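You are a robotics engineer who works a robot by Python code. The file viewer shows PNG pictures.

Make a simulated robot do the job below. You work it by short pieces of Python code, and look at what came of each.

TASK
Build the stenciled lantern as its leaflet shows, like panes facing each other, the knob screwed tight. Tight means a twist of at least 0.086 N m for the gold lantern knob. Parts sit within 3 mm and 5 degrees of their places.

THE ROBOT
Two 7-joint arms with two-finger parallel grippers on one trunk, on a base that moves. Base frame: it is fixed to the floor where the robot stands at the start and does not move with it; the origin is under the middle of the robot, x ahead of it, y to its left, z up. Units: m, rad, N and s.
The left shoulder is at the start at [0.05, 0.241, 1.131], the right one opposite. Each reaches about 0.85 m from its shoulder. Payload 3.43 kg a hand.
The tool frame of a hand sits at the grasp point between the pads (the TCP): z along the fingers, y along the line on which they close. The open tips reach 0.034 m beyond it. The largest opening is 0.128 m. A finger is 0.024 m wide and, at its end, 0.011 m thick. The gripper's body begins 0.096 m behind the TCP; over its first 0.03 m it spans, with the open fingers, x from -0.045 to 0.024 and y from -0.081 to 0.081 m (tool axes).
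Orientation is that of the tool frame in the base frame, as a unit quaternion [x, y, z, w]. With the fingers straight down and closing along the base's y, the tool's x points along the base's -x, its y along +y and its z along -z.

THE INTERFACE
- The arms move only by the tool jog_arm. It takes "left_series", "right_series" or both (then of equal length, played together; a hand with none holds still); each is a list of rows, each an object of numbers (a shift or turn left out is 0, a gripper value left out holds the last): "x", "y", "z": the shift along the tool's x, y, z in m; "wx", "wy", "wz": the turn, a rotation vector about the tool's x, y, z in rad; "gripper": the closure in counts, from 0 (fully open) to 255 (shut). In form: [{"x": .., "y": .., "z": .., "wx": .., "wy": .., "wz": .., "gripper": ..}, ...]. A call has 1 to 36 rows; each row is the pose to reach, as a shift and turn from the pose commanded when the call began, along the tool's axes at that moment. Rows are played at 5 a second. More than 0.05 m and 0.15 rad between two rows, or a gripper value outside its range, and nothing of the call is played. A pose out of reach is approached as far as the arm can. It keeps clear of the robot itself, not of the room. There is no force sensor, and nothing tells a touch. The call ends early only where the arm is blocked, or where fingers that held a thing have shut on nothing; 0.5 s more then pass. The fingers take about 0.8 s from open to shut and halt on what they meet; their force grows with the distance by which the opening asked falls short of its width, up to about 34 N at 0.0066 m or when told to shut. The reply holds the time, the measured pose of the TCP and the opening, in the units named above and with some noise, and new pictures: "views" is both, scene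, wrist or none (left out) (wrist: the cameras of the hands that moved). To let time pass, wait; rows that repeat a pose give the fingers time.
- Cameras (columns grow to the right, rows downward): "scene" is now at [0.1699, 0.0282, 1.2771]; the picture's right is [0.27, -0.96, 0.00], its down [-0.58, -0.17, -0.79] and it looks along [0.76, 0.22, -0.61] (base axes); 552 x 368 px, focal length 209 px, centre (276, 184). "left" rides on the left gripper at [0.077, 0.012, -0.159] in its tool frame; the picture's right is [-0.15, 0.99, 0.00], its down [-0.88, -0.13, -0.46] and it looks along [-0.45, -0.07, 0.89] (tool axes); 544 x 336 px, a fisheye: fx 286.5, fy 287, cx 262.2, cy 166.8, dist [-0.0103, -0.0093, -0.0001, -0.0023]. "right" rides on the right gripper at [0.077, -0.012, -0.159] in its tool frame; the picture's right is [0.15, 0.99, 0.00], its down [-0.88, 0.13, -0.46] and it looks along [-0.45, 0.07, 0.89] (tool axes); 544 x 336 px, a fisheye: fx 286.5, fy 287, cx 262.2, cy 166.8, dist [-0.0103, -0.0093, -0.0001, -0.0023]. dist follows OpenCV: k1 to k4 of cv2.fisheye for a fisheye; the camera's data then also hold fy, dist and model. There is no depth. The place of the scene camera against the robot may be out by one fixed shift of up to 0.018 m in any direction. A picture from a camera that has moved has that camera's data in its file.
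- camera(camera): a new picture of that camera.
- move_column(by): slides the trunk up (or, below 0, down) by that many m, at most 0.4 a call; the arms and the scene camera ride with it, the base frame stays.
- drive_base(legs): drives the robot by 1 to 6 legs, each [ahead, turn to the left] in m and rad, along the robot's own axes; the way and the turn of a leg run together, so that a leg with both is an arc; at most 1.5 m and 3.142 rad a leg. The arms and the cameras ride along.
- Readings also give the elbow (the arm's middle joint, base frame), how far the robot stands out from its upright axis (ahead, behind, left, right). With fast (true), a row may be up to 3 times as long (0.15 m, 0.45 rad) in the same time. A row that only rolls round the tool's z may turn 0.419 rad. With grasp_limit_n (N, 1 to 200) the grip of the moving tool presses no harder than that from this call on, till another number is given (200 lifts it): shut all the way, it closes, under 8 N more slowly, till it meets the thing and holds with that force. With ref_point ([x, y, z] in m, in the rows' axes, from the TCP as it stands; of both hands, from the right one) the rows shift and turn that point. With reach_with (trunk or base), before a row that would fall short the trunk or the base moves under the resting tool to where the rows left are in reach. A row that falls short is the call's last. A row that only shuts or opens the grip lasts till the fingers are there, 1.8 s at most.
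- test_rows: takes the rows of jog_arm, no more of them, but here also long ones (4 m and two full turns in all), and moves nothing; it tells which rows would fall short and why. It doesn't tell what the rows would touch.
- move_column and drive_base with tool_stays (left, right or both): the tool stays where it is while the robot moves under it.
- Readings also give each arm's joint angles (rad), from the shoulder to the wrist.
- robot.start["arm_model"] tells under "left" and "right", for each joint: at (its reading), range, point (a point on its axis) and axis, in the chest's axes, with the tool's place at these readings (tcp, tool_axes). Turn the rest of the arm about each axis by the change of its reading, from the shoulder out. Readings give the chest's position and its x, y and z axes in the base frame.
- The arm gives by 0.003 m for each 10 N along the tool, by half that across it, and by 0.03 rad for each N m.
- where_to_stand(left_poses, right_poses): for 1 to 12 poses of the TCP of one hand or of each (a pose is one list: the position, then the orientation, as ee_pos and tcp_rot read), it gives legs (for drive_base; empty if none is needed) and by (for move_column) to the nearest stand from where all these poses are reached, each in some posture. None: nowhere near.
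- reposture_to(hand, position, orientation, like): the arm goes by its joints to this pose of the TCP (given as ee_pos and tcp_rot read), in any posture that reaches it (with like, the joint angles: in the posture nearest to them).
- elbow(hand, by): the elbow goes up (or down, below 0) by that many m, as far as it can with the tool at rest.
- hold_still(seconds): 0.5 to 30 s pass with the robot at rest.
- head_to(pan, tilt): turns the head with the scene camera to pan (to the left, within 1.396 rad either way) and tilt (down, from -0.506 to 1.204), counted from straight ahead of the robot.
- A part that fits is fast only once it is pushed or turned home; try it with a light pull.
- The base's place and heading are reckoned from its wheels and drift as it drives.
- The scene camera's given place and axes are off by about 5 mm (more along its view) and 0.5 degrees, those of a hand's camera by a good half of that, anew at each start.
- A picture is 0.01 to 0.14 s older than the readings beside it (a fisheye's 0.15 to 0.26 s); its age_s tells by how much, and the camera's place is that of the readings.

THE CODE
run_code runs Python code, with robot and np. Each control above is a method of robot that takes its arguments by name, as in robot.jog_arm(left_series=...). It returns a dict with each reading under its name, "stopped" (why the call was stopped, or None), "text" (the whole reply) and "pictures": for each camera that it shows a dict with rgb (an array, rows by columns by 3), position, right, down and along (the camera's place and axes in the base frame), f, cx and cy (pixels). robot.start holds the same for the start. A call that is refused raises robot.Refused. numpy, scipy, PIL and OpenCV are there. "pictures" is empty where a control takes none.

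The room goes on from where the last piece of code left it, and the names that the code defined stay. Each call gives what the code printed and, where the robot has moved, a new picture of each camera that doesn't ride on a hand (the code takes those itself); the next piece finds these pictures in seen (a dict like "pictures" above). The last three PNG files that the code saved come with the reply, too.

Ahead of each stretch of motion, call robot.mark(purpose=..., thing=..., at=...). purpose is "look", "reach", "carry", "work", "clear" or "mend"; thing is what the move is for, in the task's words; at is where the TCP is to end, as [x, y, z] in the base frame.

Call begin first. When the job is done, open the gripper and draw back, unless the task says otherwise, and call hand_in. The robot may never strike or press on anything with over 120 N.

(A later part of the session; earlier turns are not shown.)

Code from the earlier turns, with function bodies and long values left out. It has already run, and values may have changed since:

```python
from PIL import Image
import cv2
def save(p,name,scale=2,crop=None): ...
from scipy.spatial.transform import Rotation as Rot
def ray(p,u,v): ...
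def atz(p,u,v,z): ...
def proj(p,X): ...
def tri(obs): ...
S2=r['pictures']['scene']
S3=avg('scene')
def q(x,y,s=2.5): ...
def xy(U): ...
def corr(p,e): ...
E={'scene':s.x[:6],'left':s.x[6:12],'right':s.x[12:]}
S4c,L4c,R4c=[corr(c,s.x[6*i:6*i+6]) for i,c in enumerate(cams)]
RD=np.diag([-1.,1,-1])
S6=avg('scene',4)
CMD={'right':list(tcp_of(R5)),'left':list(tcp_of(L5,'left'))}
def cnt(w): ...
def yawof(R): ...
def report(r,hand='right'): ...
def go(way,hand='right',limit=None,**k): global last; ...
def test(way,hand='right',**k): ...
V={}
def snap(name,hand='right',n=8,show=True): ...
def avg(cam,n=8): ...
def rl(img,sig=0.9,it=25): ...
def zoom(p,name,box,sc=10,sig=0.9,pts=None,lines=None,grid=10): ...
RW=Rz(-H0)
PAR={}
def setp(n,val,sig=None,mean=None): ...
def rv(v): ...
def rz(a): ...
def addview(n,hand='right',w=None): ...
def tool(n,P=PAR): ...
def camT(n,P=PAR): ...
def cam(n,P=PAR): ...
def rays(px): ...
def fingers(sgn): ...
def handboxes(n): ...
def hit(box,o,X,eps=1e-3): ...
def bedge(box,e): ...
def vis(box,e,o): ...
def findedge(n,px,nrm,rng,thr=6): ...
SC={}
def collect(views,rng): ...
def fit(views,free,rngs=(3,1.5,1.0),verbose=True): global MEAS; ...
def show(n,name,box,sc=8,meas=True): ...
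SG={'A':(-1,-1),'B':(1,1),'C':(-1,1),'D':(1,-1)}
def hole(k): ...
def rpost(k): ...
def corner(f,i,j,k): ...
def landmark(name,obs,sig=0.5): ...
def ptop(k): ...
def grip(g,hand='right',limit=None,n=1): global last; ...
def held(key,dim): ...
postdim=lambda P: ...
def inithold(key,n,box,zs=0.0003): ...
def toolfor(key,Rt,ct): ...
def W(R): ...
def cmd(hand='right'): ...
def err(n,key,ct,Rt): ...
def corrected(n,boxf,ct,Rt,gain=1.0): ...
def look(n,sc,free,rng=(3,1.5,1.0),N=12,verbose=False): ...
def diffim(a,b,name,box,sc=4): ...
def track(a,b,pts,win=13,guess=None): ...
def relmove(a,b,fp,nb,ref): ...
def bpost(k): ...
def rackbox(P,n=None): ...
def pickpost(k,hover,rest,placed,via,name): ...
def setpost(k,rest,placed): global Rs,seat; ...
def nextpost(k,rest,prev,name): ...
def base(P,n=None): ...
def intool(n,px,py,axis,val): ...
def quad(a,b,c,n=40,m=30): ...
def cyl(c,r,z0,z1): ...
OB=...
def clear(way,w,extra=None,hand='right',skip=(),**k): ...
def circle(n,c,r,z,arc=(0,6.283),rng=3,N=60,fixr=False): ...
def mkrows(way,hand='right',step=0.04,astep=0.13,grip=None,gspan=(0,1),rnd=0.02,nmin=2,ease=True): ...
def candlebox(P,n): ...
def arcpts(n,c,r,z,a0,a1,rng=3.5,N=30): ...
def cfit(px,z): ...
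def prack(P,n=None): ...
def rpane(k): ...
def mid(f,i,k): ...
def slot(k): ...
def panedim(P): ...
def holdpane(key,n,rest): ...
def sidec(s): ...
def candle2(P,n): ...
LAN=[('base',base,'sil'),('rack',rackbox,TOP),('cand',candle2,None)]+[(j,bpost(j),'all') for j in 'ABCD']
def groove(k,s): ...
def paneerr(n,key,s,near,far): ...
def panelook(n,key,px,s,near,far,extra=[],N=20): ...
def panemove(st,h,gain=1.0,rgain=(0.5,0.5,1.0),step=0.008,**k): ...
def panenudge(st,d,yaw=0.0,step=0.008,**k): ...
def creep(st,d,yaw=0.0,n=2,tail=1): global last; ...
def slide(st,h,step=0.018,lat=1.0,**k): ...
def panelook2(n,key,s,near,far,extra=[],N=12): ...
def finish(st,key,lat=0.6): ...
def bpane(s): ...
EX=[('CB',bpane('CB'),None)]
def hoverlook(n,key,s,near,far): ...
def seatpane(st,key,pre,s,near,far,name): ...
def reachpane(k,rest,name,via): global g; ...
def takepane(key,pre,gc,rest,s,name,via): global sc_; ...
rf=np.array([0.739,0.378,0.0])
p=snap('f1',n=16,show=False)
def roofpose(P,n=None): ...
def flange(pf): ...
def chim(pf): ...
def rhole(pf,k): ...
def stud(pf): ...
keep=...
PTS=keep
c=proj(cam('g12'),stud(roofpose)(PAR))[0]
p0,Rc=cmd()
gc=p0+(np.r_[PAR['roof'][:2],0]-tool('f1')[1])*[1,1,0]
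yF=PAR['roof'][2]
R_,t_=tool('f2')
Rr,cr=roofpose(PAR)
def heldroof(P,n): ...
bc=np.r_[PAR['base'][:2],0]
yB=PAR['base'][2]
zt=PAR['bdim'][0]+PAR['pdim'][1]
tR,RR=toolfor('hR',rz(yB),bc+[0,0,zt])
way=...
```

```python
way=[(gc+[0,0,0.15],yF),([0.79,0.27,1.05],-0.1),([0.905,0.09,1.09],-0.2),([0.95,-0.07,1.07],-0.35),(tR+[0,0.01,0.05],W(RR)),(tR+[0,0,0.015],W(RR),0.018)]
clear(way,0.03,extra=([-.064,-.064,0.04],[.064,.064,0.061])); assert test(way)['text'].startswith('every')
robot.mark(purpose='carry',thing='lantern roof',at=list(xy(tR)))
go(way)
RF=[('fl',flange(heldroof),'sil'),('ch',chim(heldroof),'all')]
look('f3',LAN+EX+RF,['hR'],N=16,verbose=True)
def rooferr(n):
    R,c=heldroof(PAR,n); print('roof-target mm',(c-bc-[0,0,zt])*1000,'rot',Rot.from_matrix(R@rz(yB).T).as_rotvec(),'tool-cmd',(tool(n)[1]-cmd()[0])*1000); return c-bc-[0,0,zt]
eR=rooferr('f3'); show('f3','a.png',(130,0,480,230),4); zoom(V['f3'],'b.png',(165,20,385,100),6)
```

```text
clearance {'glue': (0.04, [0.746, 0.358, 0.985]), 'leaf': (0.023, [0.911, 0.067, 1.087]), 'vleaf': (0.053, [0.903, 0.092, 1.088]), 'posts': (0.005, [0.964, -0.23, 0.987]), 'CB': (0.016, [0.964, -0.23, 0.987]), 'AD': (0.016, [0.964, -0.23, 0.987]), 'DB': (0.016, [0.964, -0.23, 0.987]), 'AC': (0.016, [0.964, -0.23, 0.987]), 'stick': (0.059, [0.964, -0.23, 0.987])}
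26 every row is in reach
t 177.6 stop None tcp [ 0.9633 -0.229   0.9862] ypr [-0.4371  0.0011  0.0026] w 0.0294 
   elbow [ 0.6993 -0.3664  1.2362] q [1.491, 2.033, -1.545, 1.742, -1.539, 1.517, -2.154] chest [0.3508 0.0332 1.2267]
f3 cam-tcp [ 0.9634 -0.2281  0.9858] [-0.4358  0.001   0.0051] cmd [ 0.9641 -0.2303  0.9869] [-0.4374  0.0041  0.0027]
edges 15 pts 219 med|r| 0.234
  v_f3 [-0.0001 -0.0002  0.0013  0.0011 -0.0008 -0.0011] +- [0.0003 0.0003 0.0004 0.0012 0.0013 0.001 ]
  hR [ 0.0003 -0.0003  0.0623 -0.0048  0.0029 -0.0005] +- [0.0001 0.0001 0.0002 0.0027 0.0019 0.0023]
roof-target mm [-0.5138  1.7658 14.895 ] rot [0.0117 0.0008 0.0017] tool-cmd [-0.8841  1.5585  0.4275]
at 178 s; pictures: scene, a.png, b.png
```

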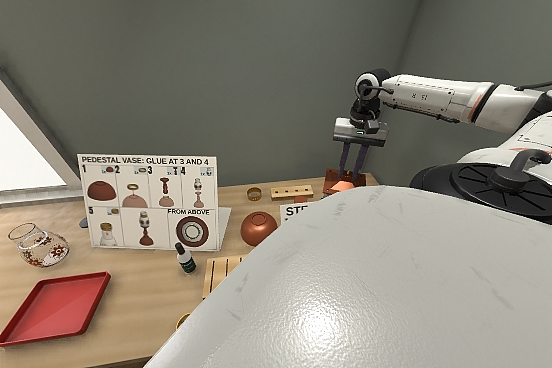

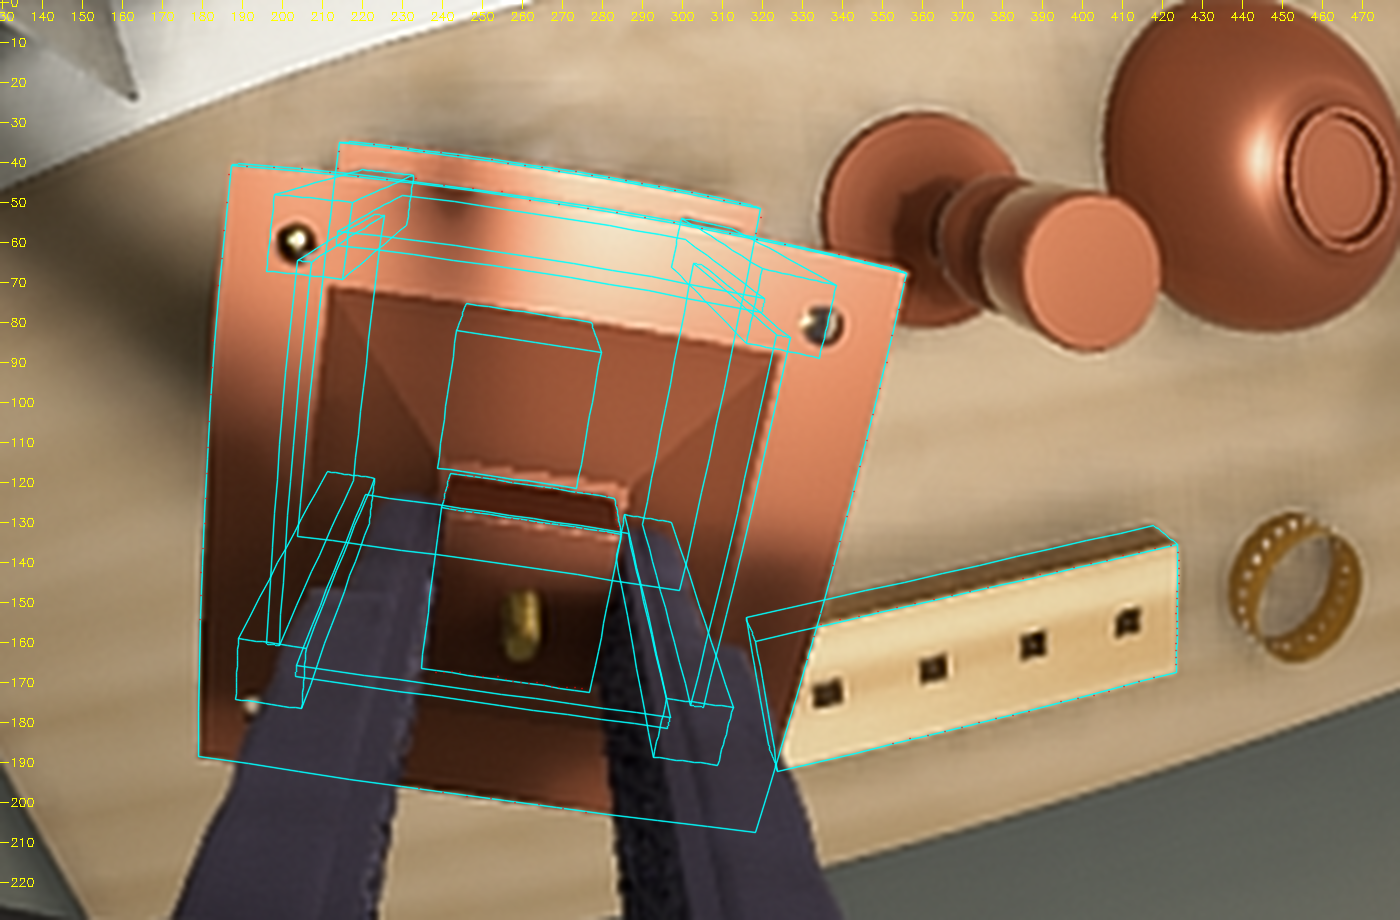

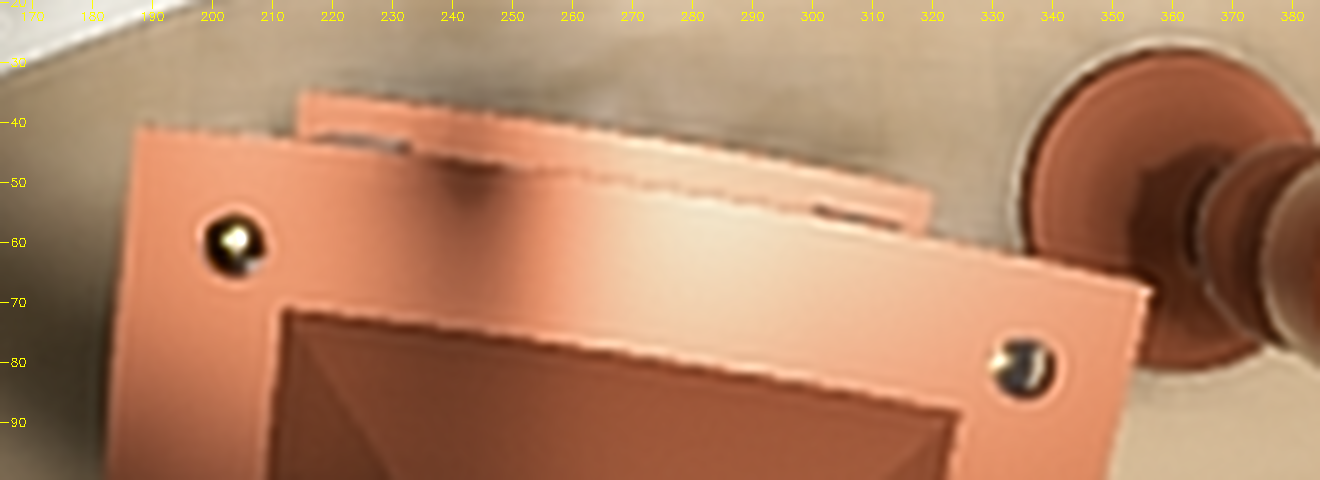

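```python
p0,Rc=cmd(); Rn=rv([-0.005,0,0])@Rc; sR=p0-eR*[0.7,0.7,1]+[0,0.0003,-0.001]
go([(sR+[0,0,0.012],W(Rn)),(sR,W(Rn))],step=0.004,rnd=0.001)
look('f4',LAN+EX+RF,['hR'],N=16,verbose=True); eR=rooferr('f4'); zoom(V['f4'],'b.png',(160,20,390,220),6)
```

```text
t 179.1 stop None tcp [ 0.9635 -0.2302  0.9729] ypr [-0.4371  0.0011  0.0026] w 0.0294 
   elbow [ 0.6975 -0.3678  1.2357] q [1.478, 2.03, -1.583, 1.737, -1.545, 1.47, -2.155] chest [0.351  0.0338 1.2272]
f4 cam-tcp [ 0.9629 -0.2302  0.9725] [-0.4376  0.0024  0.0006] cmd [ 0.9645 -0.2312  0.971 ] [-0.4374  0.0041 -0.0023]
edges 15 pts 219 med|r| 0.133
  v_f4 [ 0.0004  0.0003  0.0004  0.0008 -0.0009 -0.0001] +- [0.0003 0.0003 0.0004 0.0012 0.0013 0.0009]
  hR [ 0.0003 -0.0003  0.0623 -0.0053  0.0021 -0.0014] +- [0.0001 0.0001 0.0002 0.0028 0.0019 0.0022]
roof-target mm [-0.3094  0.3228  0.6773] rot [0.0071 0.0013 0.0017] tool-cmd [-0.9588  1.3124  2.0995]
at 179 s; pictures: scene, b.png
```

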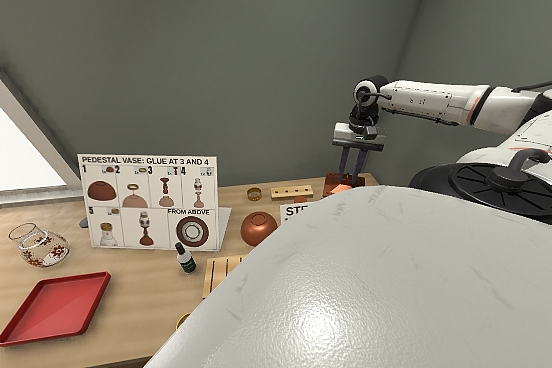

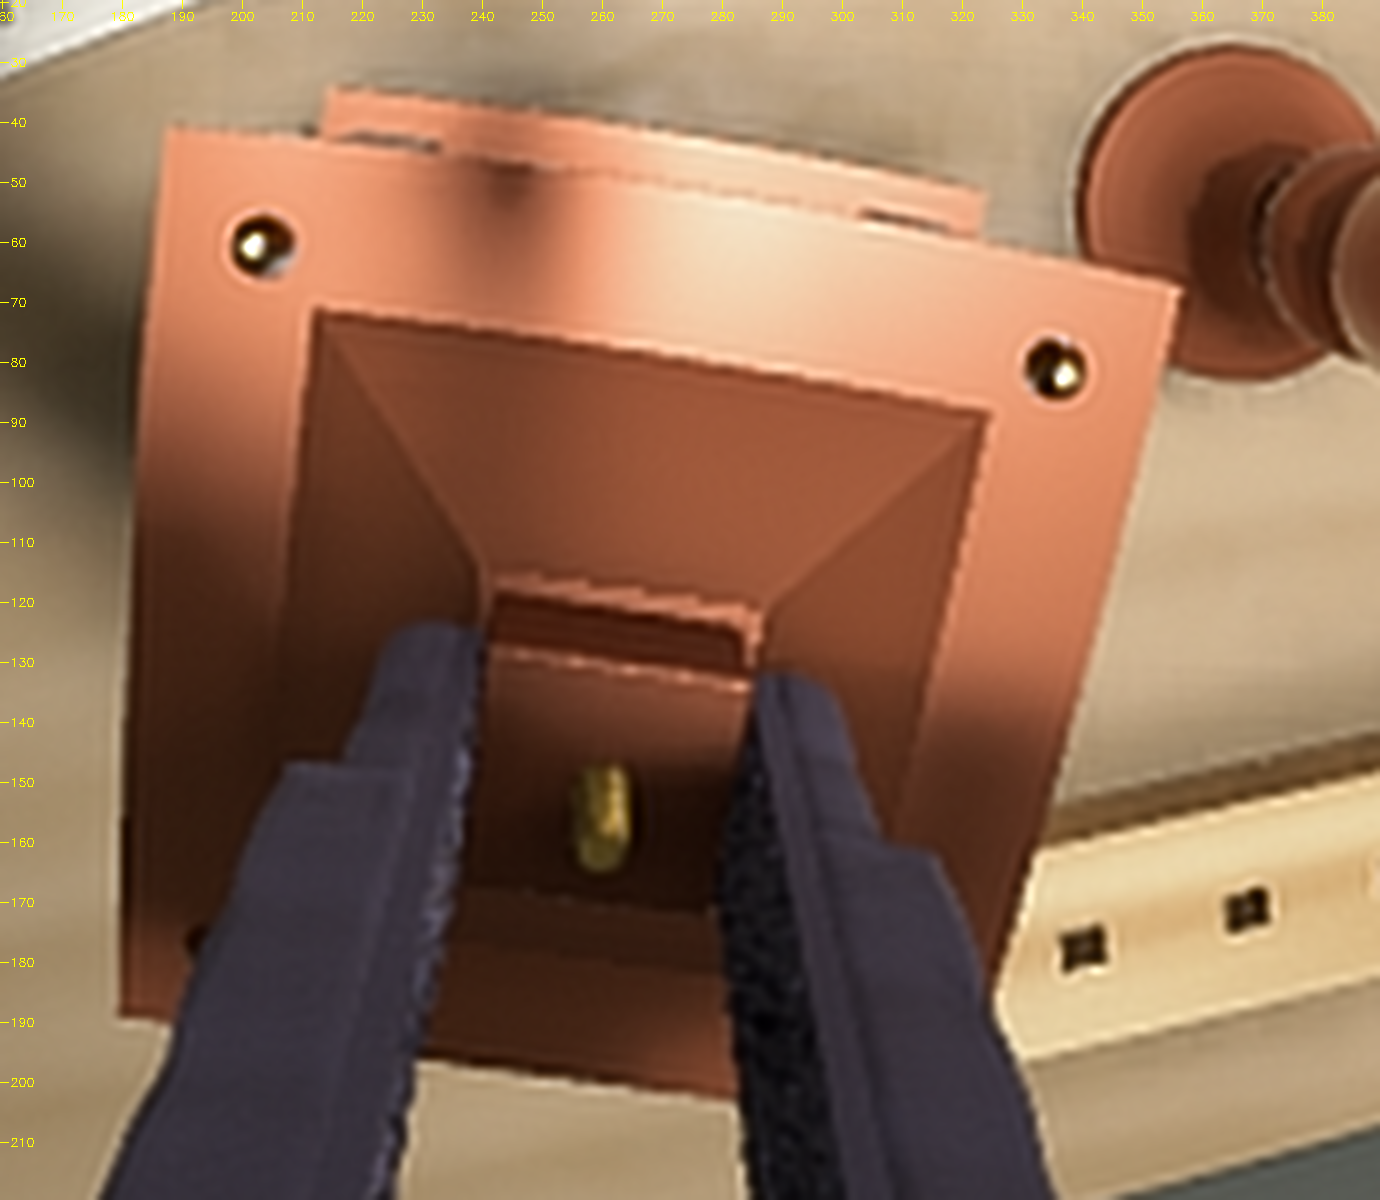

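```python
robot.mark(purpose='work',thing='lantern roof',at=list(xy(sR)))
go([(sR+[0,0,-0.004],W(Rn)),(sR+[0,0,0.001],W(Rn))],step=0.003,rnd=0.0001,ease=False)
robot.mark(purpose='clear',thing='lantern roof',at=list(xy([0.93,-0.2,1.11])))
grip(cnt(0.045))
go([(sR+[0,0,0.06],W(Rn)),([0.92,-0.19,1.11],-0.55)],grip=cnt(0.075),gspan=(0.3,0.9))
setp('lr',[0,0,0,0,0,0],[.002,.002,.003,.02,.02,.02])
def lanroof(P,n=None):
    R,c,_,_=base(P,n); e=P['lr']; return R@rv(e[3:]),c+R@e[:3]+[0,0,P['pdim'][1]]
RF2=[('fl',flange(lanroof),'sil'),('ch',chim(lanroof),'all')]
look('f5',LAN+EX+RF2,['lr'],N=16,verbose=True); show('f5','a.png',(150,20,400,200),5); save(V['f5'],'b.png',2.5); save(V['g2f'],'c.png',2.5)
```

```text
t 180.4 stop None tcp [ 0.9657 -0.2301  0.9736] ypr [-0.4371  0.0019  0.0007] w 0.0294 
   elbow [ 0.7022 -0.3689  1.2351] q [1.475, 2.028, -1.58, 1.737, -1.543, 1.47, -2.155] chest [0.3513 0.0337 1.227 ]
t 181.3 stop None tcp [ 0.9643 -0.2307  0.9723] ypr [-0.4371  0.0019  0.0007] w 0.0456 
   elbow [ 0.7022 -0.3689  1.2351] q [1.473, 2.028, -1.583, 1.737, -1.545, 1.466, -2.154] chest [0.3514 0.0337 1.2271]
t 183.2 stop None tcp [ 0.9204 -0.1927  1.1112] ypr [-0.5474 -0.0036 -0.0017] w 0.073 
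   elbow [ 0.6863 -0.3722  1.2782] q [1.276, 2.08, -1.031, 1.897, -1.344, 1.785, -1.871] chest [0.352  0.0324 1.229 ]
f5 cam-tcp [ 0.9202 -0.1916  1.1107] [-0.5468 -0.0034 -0.002 ] cmd [ 0.92 -0.19  1.11] [-0.55  0.   -0.  ]
edges 27 pts 263 med|r| 0.136
  v_f5 [ 0.0006  0.0001 -0.      0.0004 -0.0014  0.0006] +- [0.0003 0.0003 0.0004 0.0011 0.0011 0.0008]
  lr [ 0.0006  0.0003 -0.0001  0.0088 -0.0012  0.0025] +- [0.0004 0.0002 0.0007 0.0044 0.0041 0.0038]
at 183 s; pictures: scene, a.png, b.png, c.png
```

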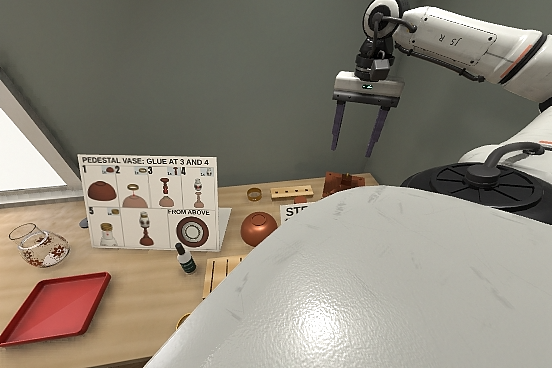

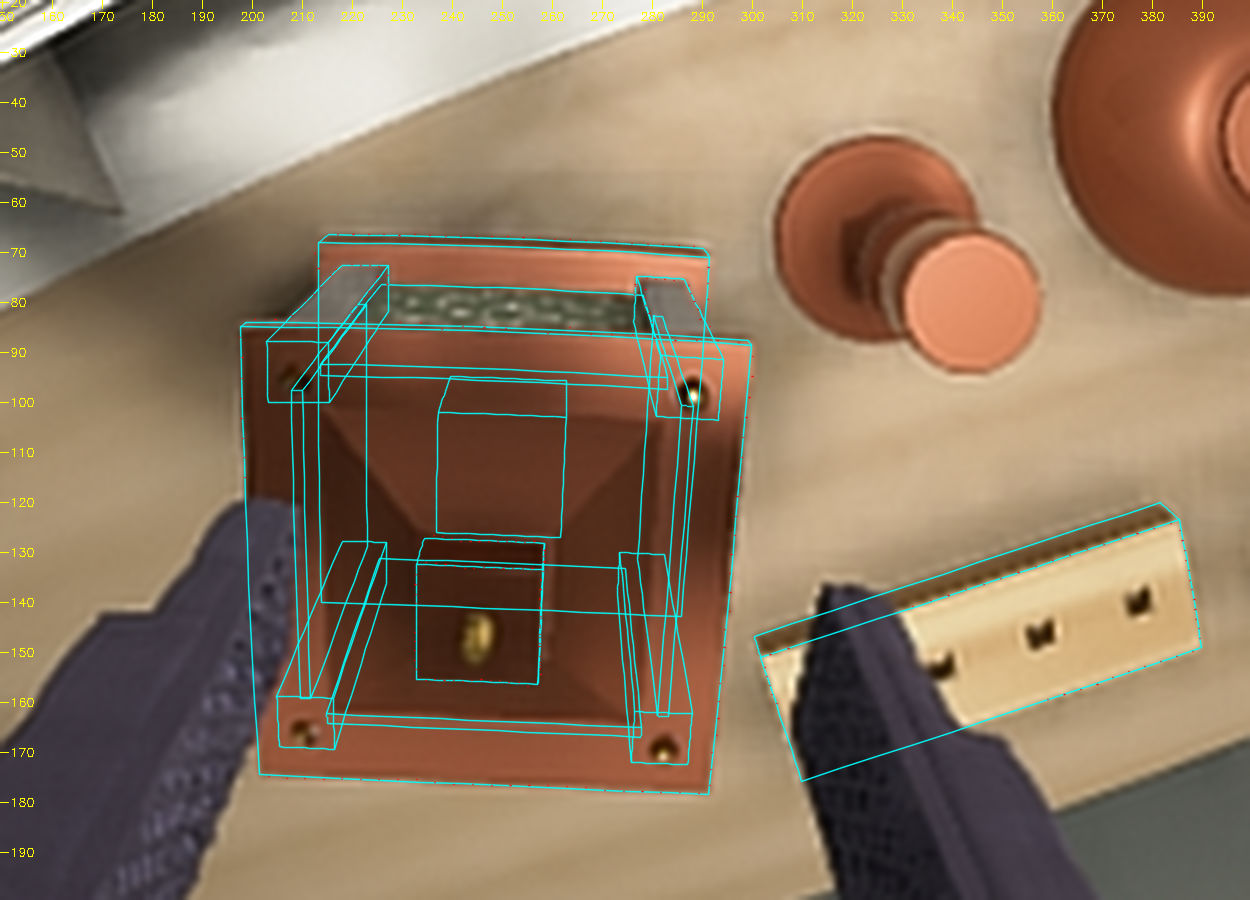

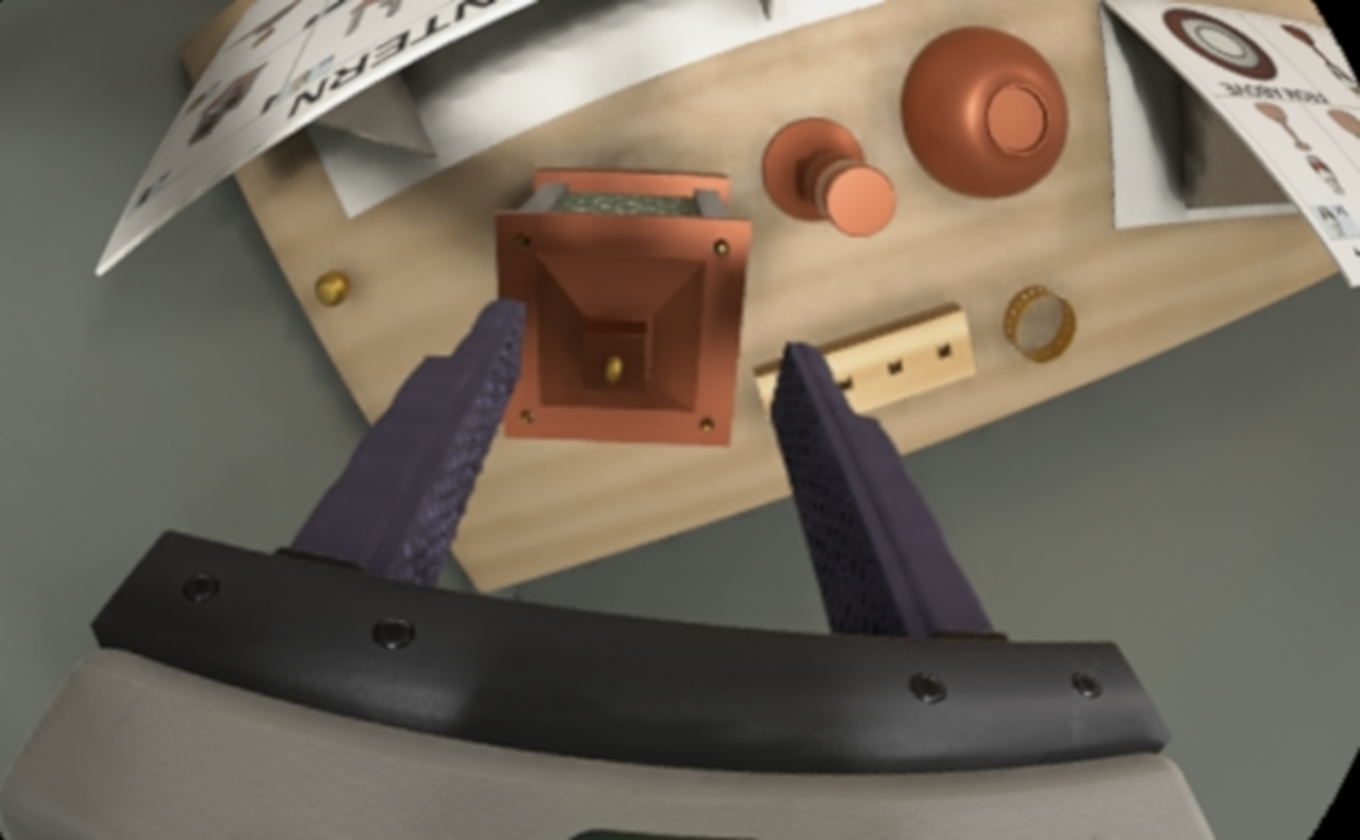

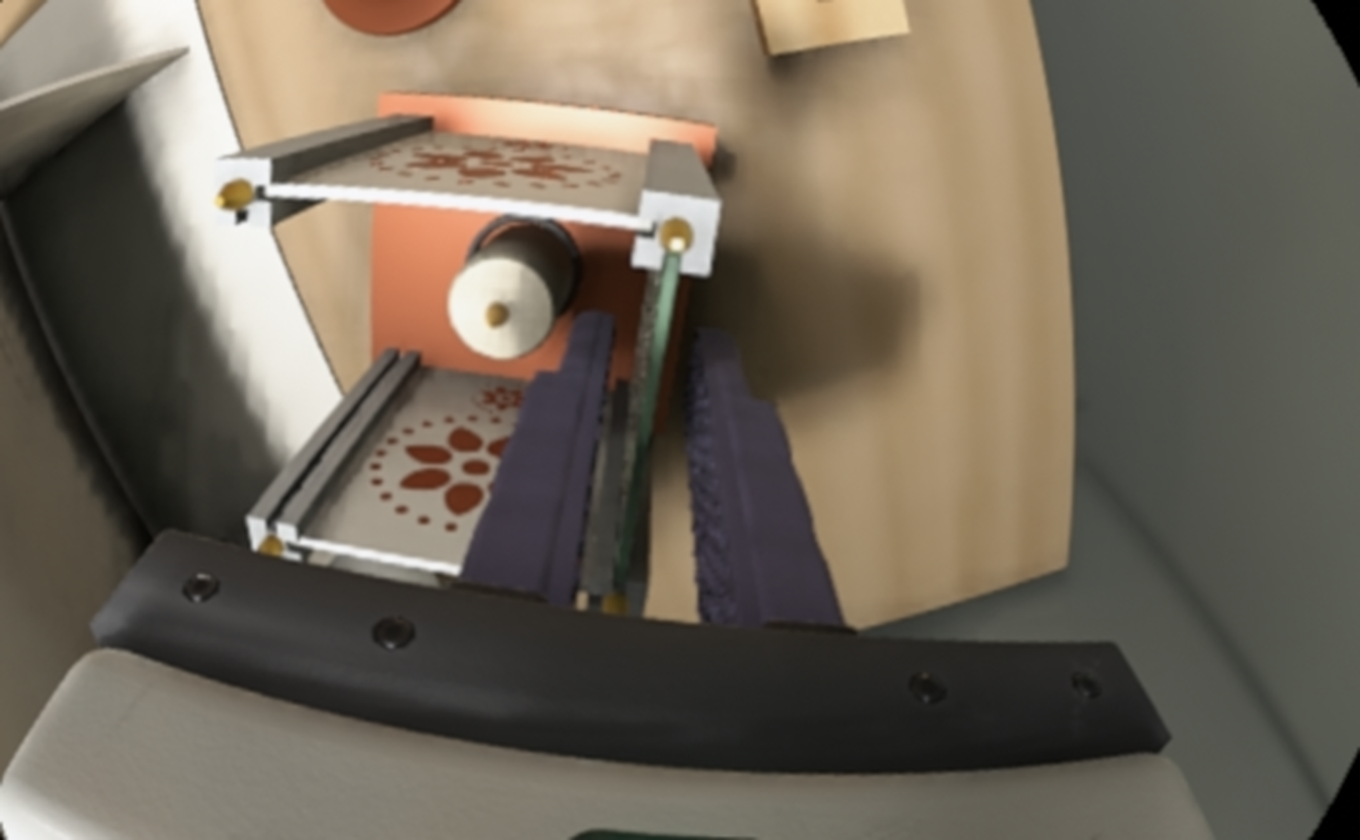

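```python
A=[];b=[]
S4u=dict(S4c);S6u=dict(corr(S6,E['scene']))
for s_ in (S4u,S6u):
    for k in ('position','right','down','along'): s_[k]=RW@s_[k]
for c,pxs in ((cam('g2f'),[(1110,490),(1325,820)]),(cam('a2'),[(200,405),(5,600)]),(S6u,[(965,280),(1055,0)])):
    for px in pxs:
        o,d=ray(c,*q(*px)); n_=np.array([-d[1],d[0]]);n_/=np.linalg.norm(n_); A.append(n_);b.append(n_@o[:2]); print(o[:2],np.degrees(np.arctan2(d[1],d[0])))
print('room corner',np.linalg.lstsq(np.array(A),np.array(b),rcond=None)[0])
print('leaf TR',atz(cam('f5'),*q(98,273),1.02),'table corner',atz(cam('f5'),*q(181,52),0.76),atz(cam('g2f'),*q(1068,566),0.76),'foot',atz(cam('f5'),*q(350,218),0.762))
print('right knee',tri([(cam('k1'),*q(880,62)),(cam('k2'),*q(912,116))]),tri([(cam('k1'),*q(800,3)),(cam('k2'),*q(810,40))]))
robot.mark(purpose='reach',thing='black disc',at=list(xy([1.077,0.67,0.797])))
r=robot.drive_base(legs=[[0.03,0.728],[0.48,0.0]]); last=r; print(r['text']); report(r)
p=snap('e1',n=8); Sd=avg('scene',2); save(Sd,'scene.png',2.5)
```

```text
[ 1.035  -0.1741] -53.744512047052886
[ 1.035  -0.1741] -54.833929861425936
[ 0.9943 -0.1586] -51.12740439279621
[ 0.9943 -0.1586] -51.40307571162958
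[0.4977 0.0648] -36.98985024576717
[0.4977 0.0648] -36.42487882538563
room corner [ 1.2853 -0.522 ]
leaf TR [ 0.8032 -0.4134  1.02  ] table corner [ 0.644  -0.4863  0.76  ] [ 1.2034 -0.4895  0.76  ] foot [ 0.8448 -0.4101  0.762 ]
right knee (array([0.4628, 0.0621, 0.3897]), [0.0019, 0.0019]) (array([ 0.4851, -0.0205,  0.1353]), [0.0046, 0.0046])
t: 188.2
left_ee_pos: [-0.2523, 0.9339, 1.129]
left_tcp_rot: [0.811, -0.586, -0.001, -0.001]
left_grip_width: 0.1278
left_joint angles: [-0.522, 2.239, 0.668, 1.894, 2.122, -1.428, 0.668]
left_elbow: [-0.3391, 0.6469, 1.3965]
right_ee_pos: [0.6445, 1.0205, 1.1102]
right_tcp_rot: [-0.247, 0.969, 0.001, 0.001]
right_grip_width: 0.073
right_joint angles: [1.278, 2.08, -1.031, 1.895, -1.344, 1.785, -1.873]
right_elbow: [0.6827, 0.7308, 1.2816]
trunk travel left (down, up): [-0.4, 0.001]
robot x, y, heading: [0.1621, 0.6401, 1.889]
stands out: [0.456, 0.28, 0.552, 0.622]
chest position: [0.1655, 0.6407, 1.2283]
chest axes: [[-0.3128, 0.9498, 0.0008], [-0.9498, -0.3128, 0.0], [0.0003, -0.0008, 1.0]]
head pan, tilt: [-1.0, 0.7]
t 188.2 stop None tcp [0.9336 0.765  1.1102] ypr [ 0.1782 -0.0021  0.0019] w 0.073 
   elbow [0.8784 0.4781 1.2816] q [1.278, 2.08, -1.031, 1.895, -1.344, 1.785, -1.873] chest [0.3592 0.5558 1.2283]
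e1 cam-tcp [0.9342 0.765  1.1117] [ 0.1782 -0.0014  0.0016] cmd [ 0.92 -0.19  1.11] [-0.55  0.   -0.  ]
at 188 s; pictures: scene, e1.png, scene.png
```

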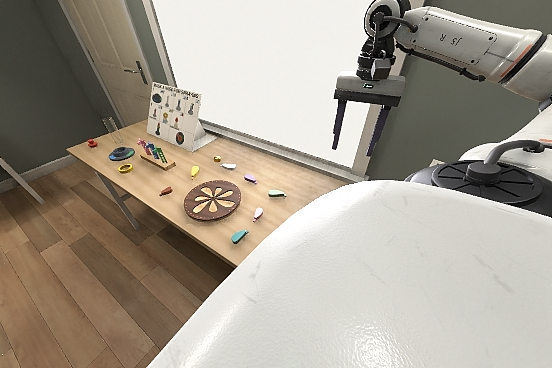

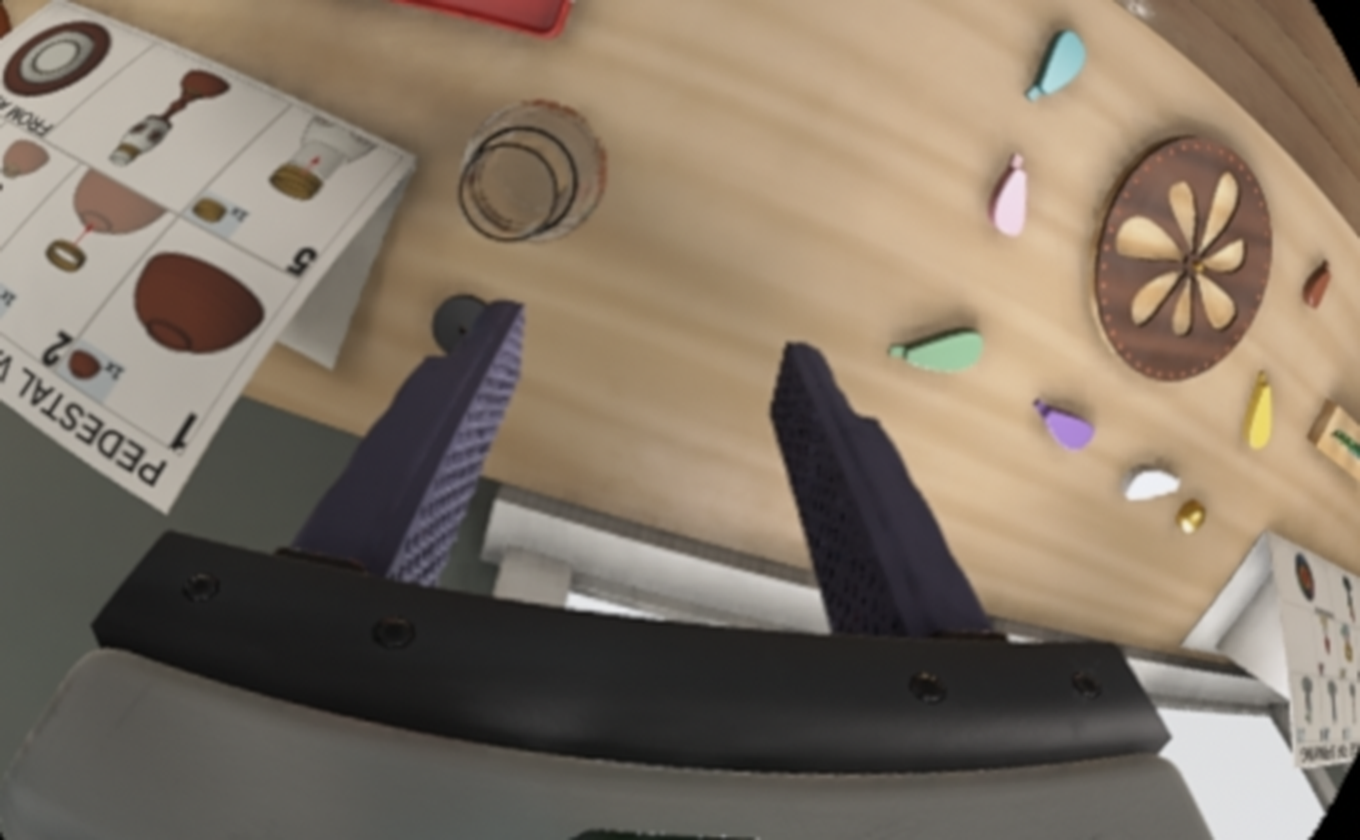

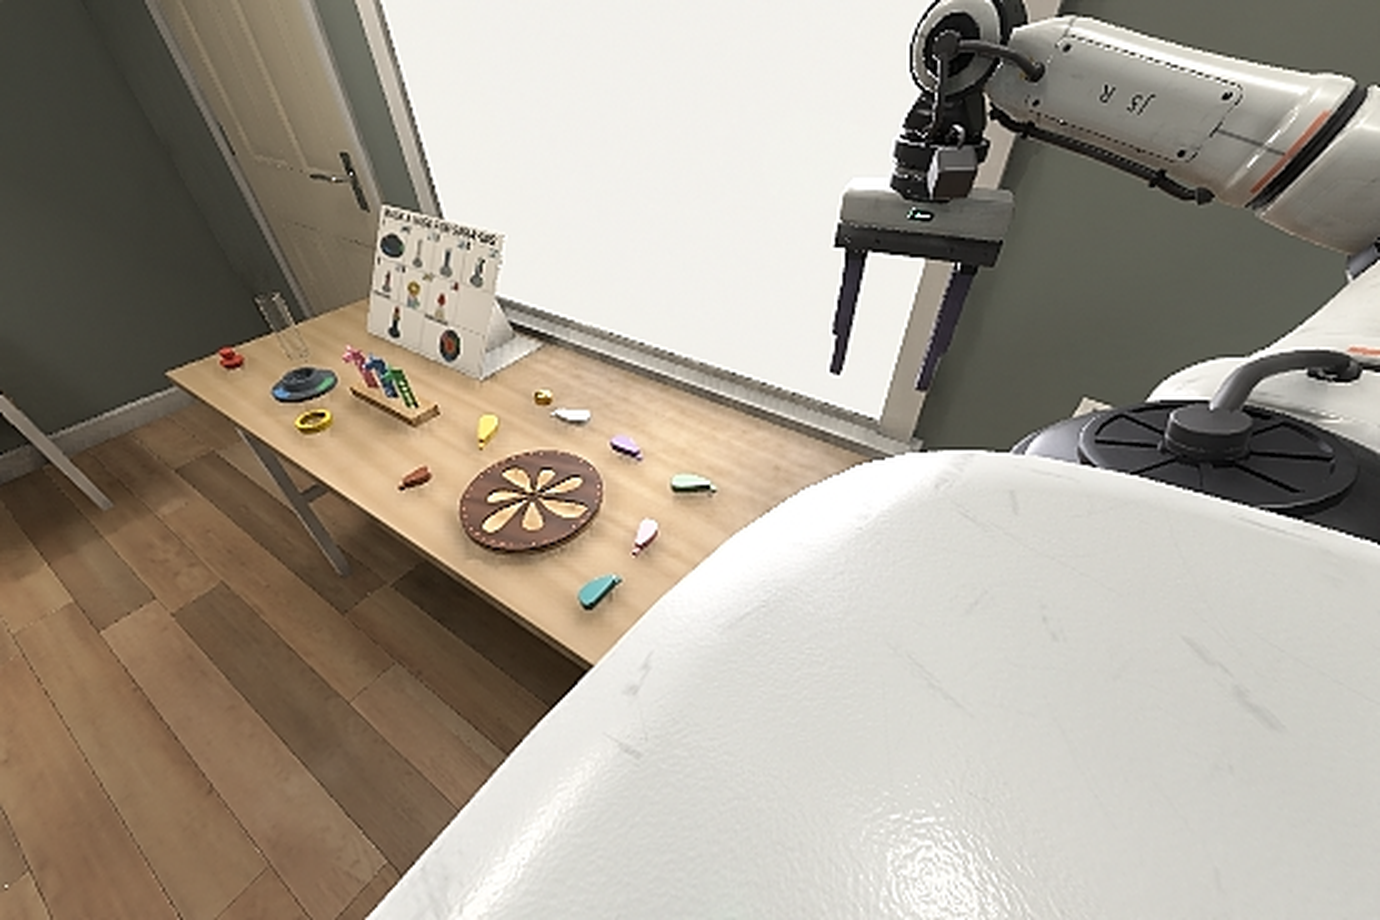

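```python
p=snap('e1',n=32,show=False); addview('e1'); CMD['right']=[xy(tool('e1')[1]),W(tool('e1')[0])]
def rectify(p,X,half,size=420,up=(0,0,1),c=None,img=None):
    c=c or p; z=np.array(X)-c['position']; D=np.linalg.norm(z); z/=D; x=np.cross(z,up); x/=np.linalg.norm(x); y=np.cross(z,x)
    a,b=np.meshgrid(np.linspace(-half,half,size),np.linspace(-half,half,size)); px=proj(c,np.array(X)+a.reshape(-1,1)*x+b.reshape(-1,1)*y).astype(np.float32)
    im=img if img is not None else p.get('dec',p['rgb']).astype(np.float32)
    return np.clip(cv2.remap(im,px[:,0].reshape(size,size),px[:,1].reshape(size,size),cv2.INTER_LANCZOS4),0,255).astype(np.uint8)
X2=atz(cam('e1'),*q(1190,516),0.77); print('other knob',X2)
K1=np.array([0.8858,-0.4484,0.770])
ims=[rectify(V['e1'],X2,0.03,c=cam('e1')),rectify(V['w2f'],K1,0.03,c=cam('w2f')),rectify(V['f5'],K1,0.03,c=cam('f5'))]
Image.fromarray(np.hstack(ims)).save('a.png')
save(S3,'b.png',2.5)
save(S2,'c.png',14,(265,10,330,85))
print('disc',atz(cam('e1'),*q(462,326),0.766),'vleaf BL',atz(cam('e1'),*q(415,157),0.762),'TL',atz(cam('e1'),*q(166,513),1.023),'foot',atz(cam('e1'),*q(333,369),0.762),'vase',atz(cam('e1'),*q(510,192),0.90),atz(cam('e1'),*q(535,168),0.81),'sill',atz(cam('e1'),*q(499,487),0.8))
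```

```text
e1 cam-tcp [0.9342 0.765  1.1117] [ 0.1782 -0.0014  0.0016] cmd [ 0.92 -0.19  1.11] [-0.55  0.   -0.  ]
other knob [1.0244 1.4067 0.77  ]
disc [1.0768 0.6589 0.766 ] vleaf BL [0.9621 0.5916 0.762 ] TL [1.1101 0.5643 1.023 ] foot [1.149  0.5581 0.762 ] vase [0.9383 0.6876 0.9   ] [0.9378 0.6856 0.81  ] sill [1.1843 0.7213 0.8   ]
at 188 s; pictures: a.png, b.png, c.png
```

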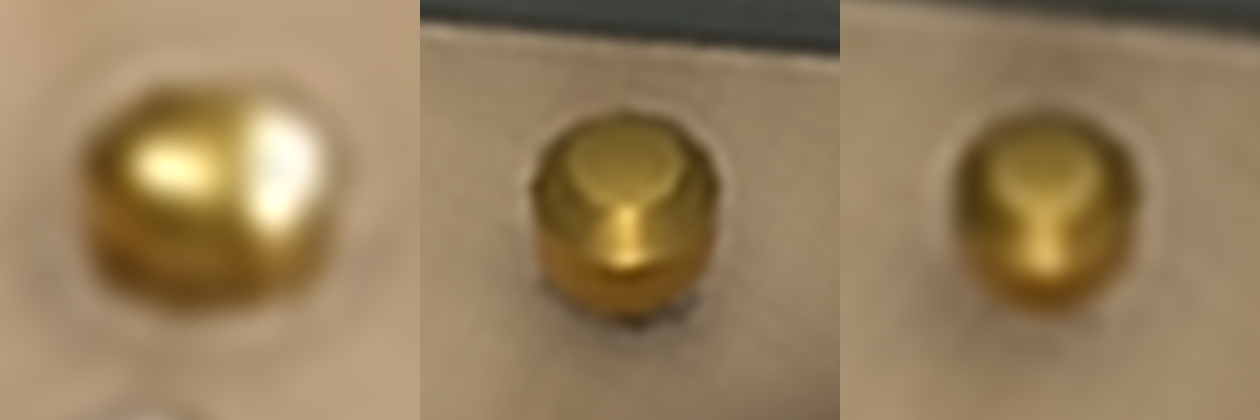

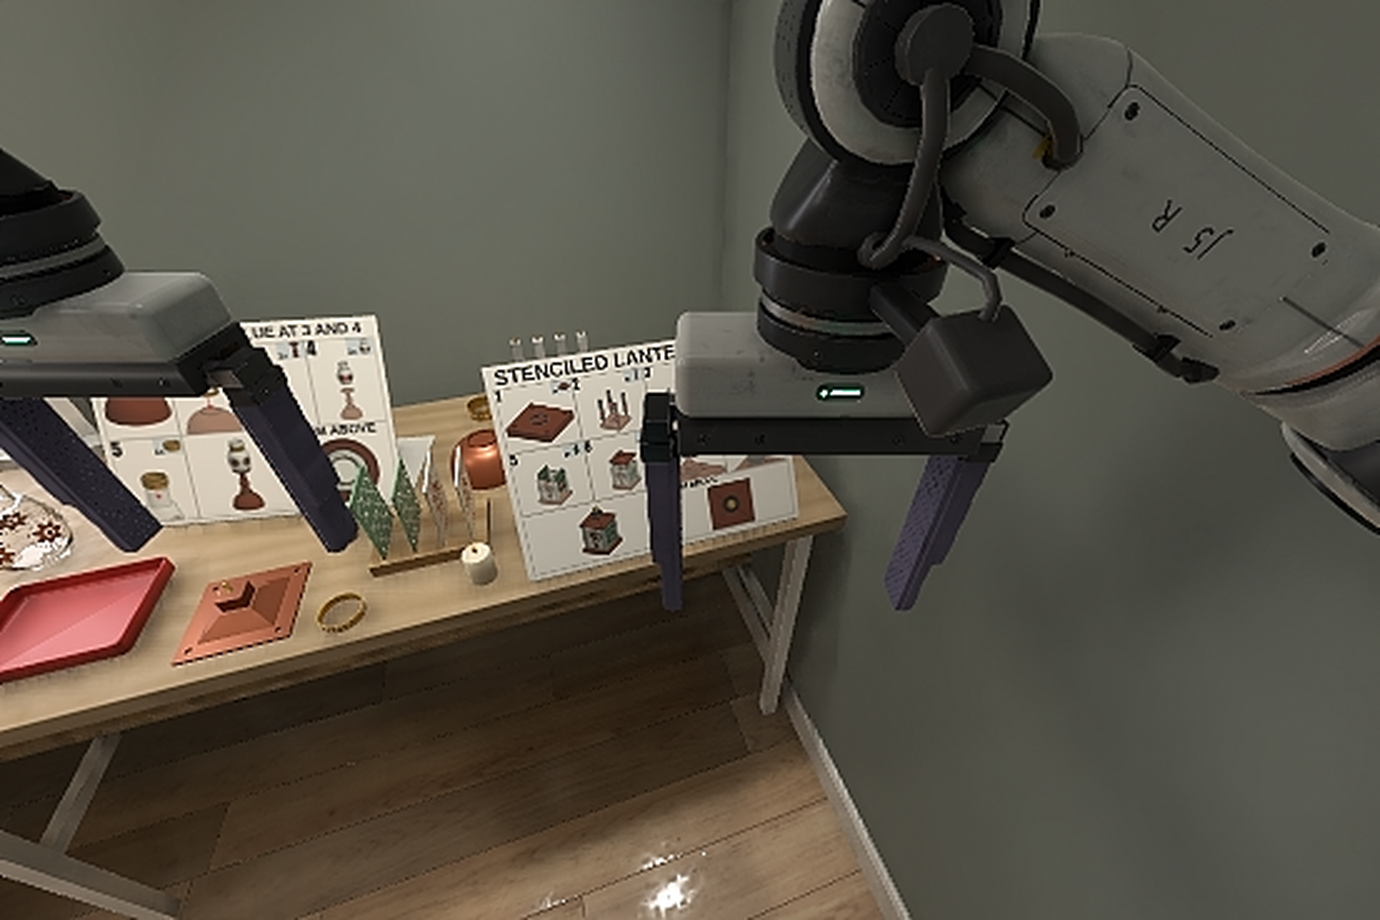

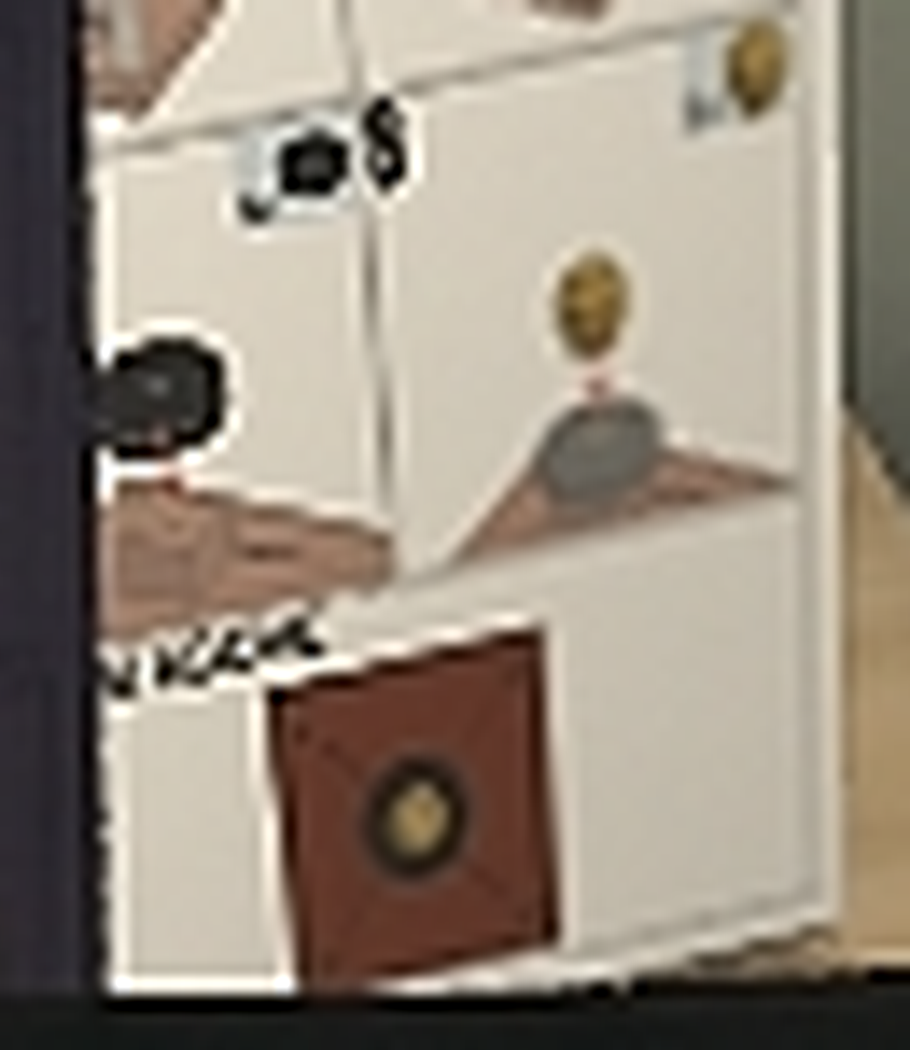

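```python
OB1=dict(OB)
OB.clear(); OB.update({'vleaf':quad([0.9621,0.5916,0.762],[0.885,0.178,0.762],[1.110,0.564,1.023],60,45),'vase':np.r_[cyl([0.938,0.686],0.05,0.76,0.86),cyl([0.938,0.686],0.032,0.86,0.92)],
 'sill':quad([1.18,0.71,0.76],[1.18,1.0,0.76],[1.18,0.71,0.83]),'frame':quad([1.21,0.71,0.8],[1.21,0.8,0.8],[1.21,0.71,1.3])})
dk=np.array([1.0768,0.6589,0]); yD=-1.55
way=[([1.05,0.70,1.04],-1.1),(dk+[0,0.008,0.95],yD),(dk+[0,0,0.85],yD)]
clear(way+[(dk+[0,0,0.795],yD)],0.073); assert test(way+[(dk+[0,0,0.795],yD)])['text'].startswith('every')
go(way); p=snap('e2',n=20); addview('e2'); zoom(p,'a.png',(200,70,320,160),10)
```

```text
clearance {'vase': (0.038, [1.077, 0.659, 0.795]), 'vleaf': (0.035, [1.077, 0.659, 0.795])}
20 every row is in reach
t 192.4 stop None tcp [1.0779 0.6598 0.8509] ypr [-1.5508 -0.002   0.004 ] w 0.073 
   elbow [0.8862 0.4935 1.2543] q [1.281, 2.009, -1.967, 1.358, -1.265, 0.96, -0.794] chest [0.3594 0.5565 1.2285]
e2 cam-tcp [1.078  0.6602 0.8518] [-1.5517 -0.0026  0.0047] cmd [1.0768 0.6589 0.85  ] [-1.55  0.   -0.  ]
at 192 s; pictures: scene, e2.png, a.png
```

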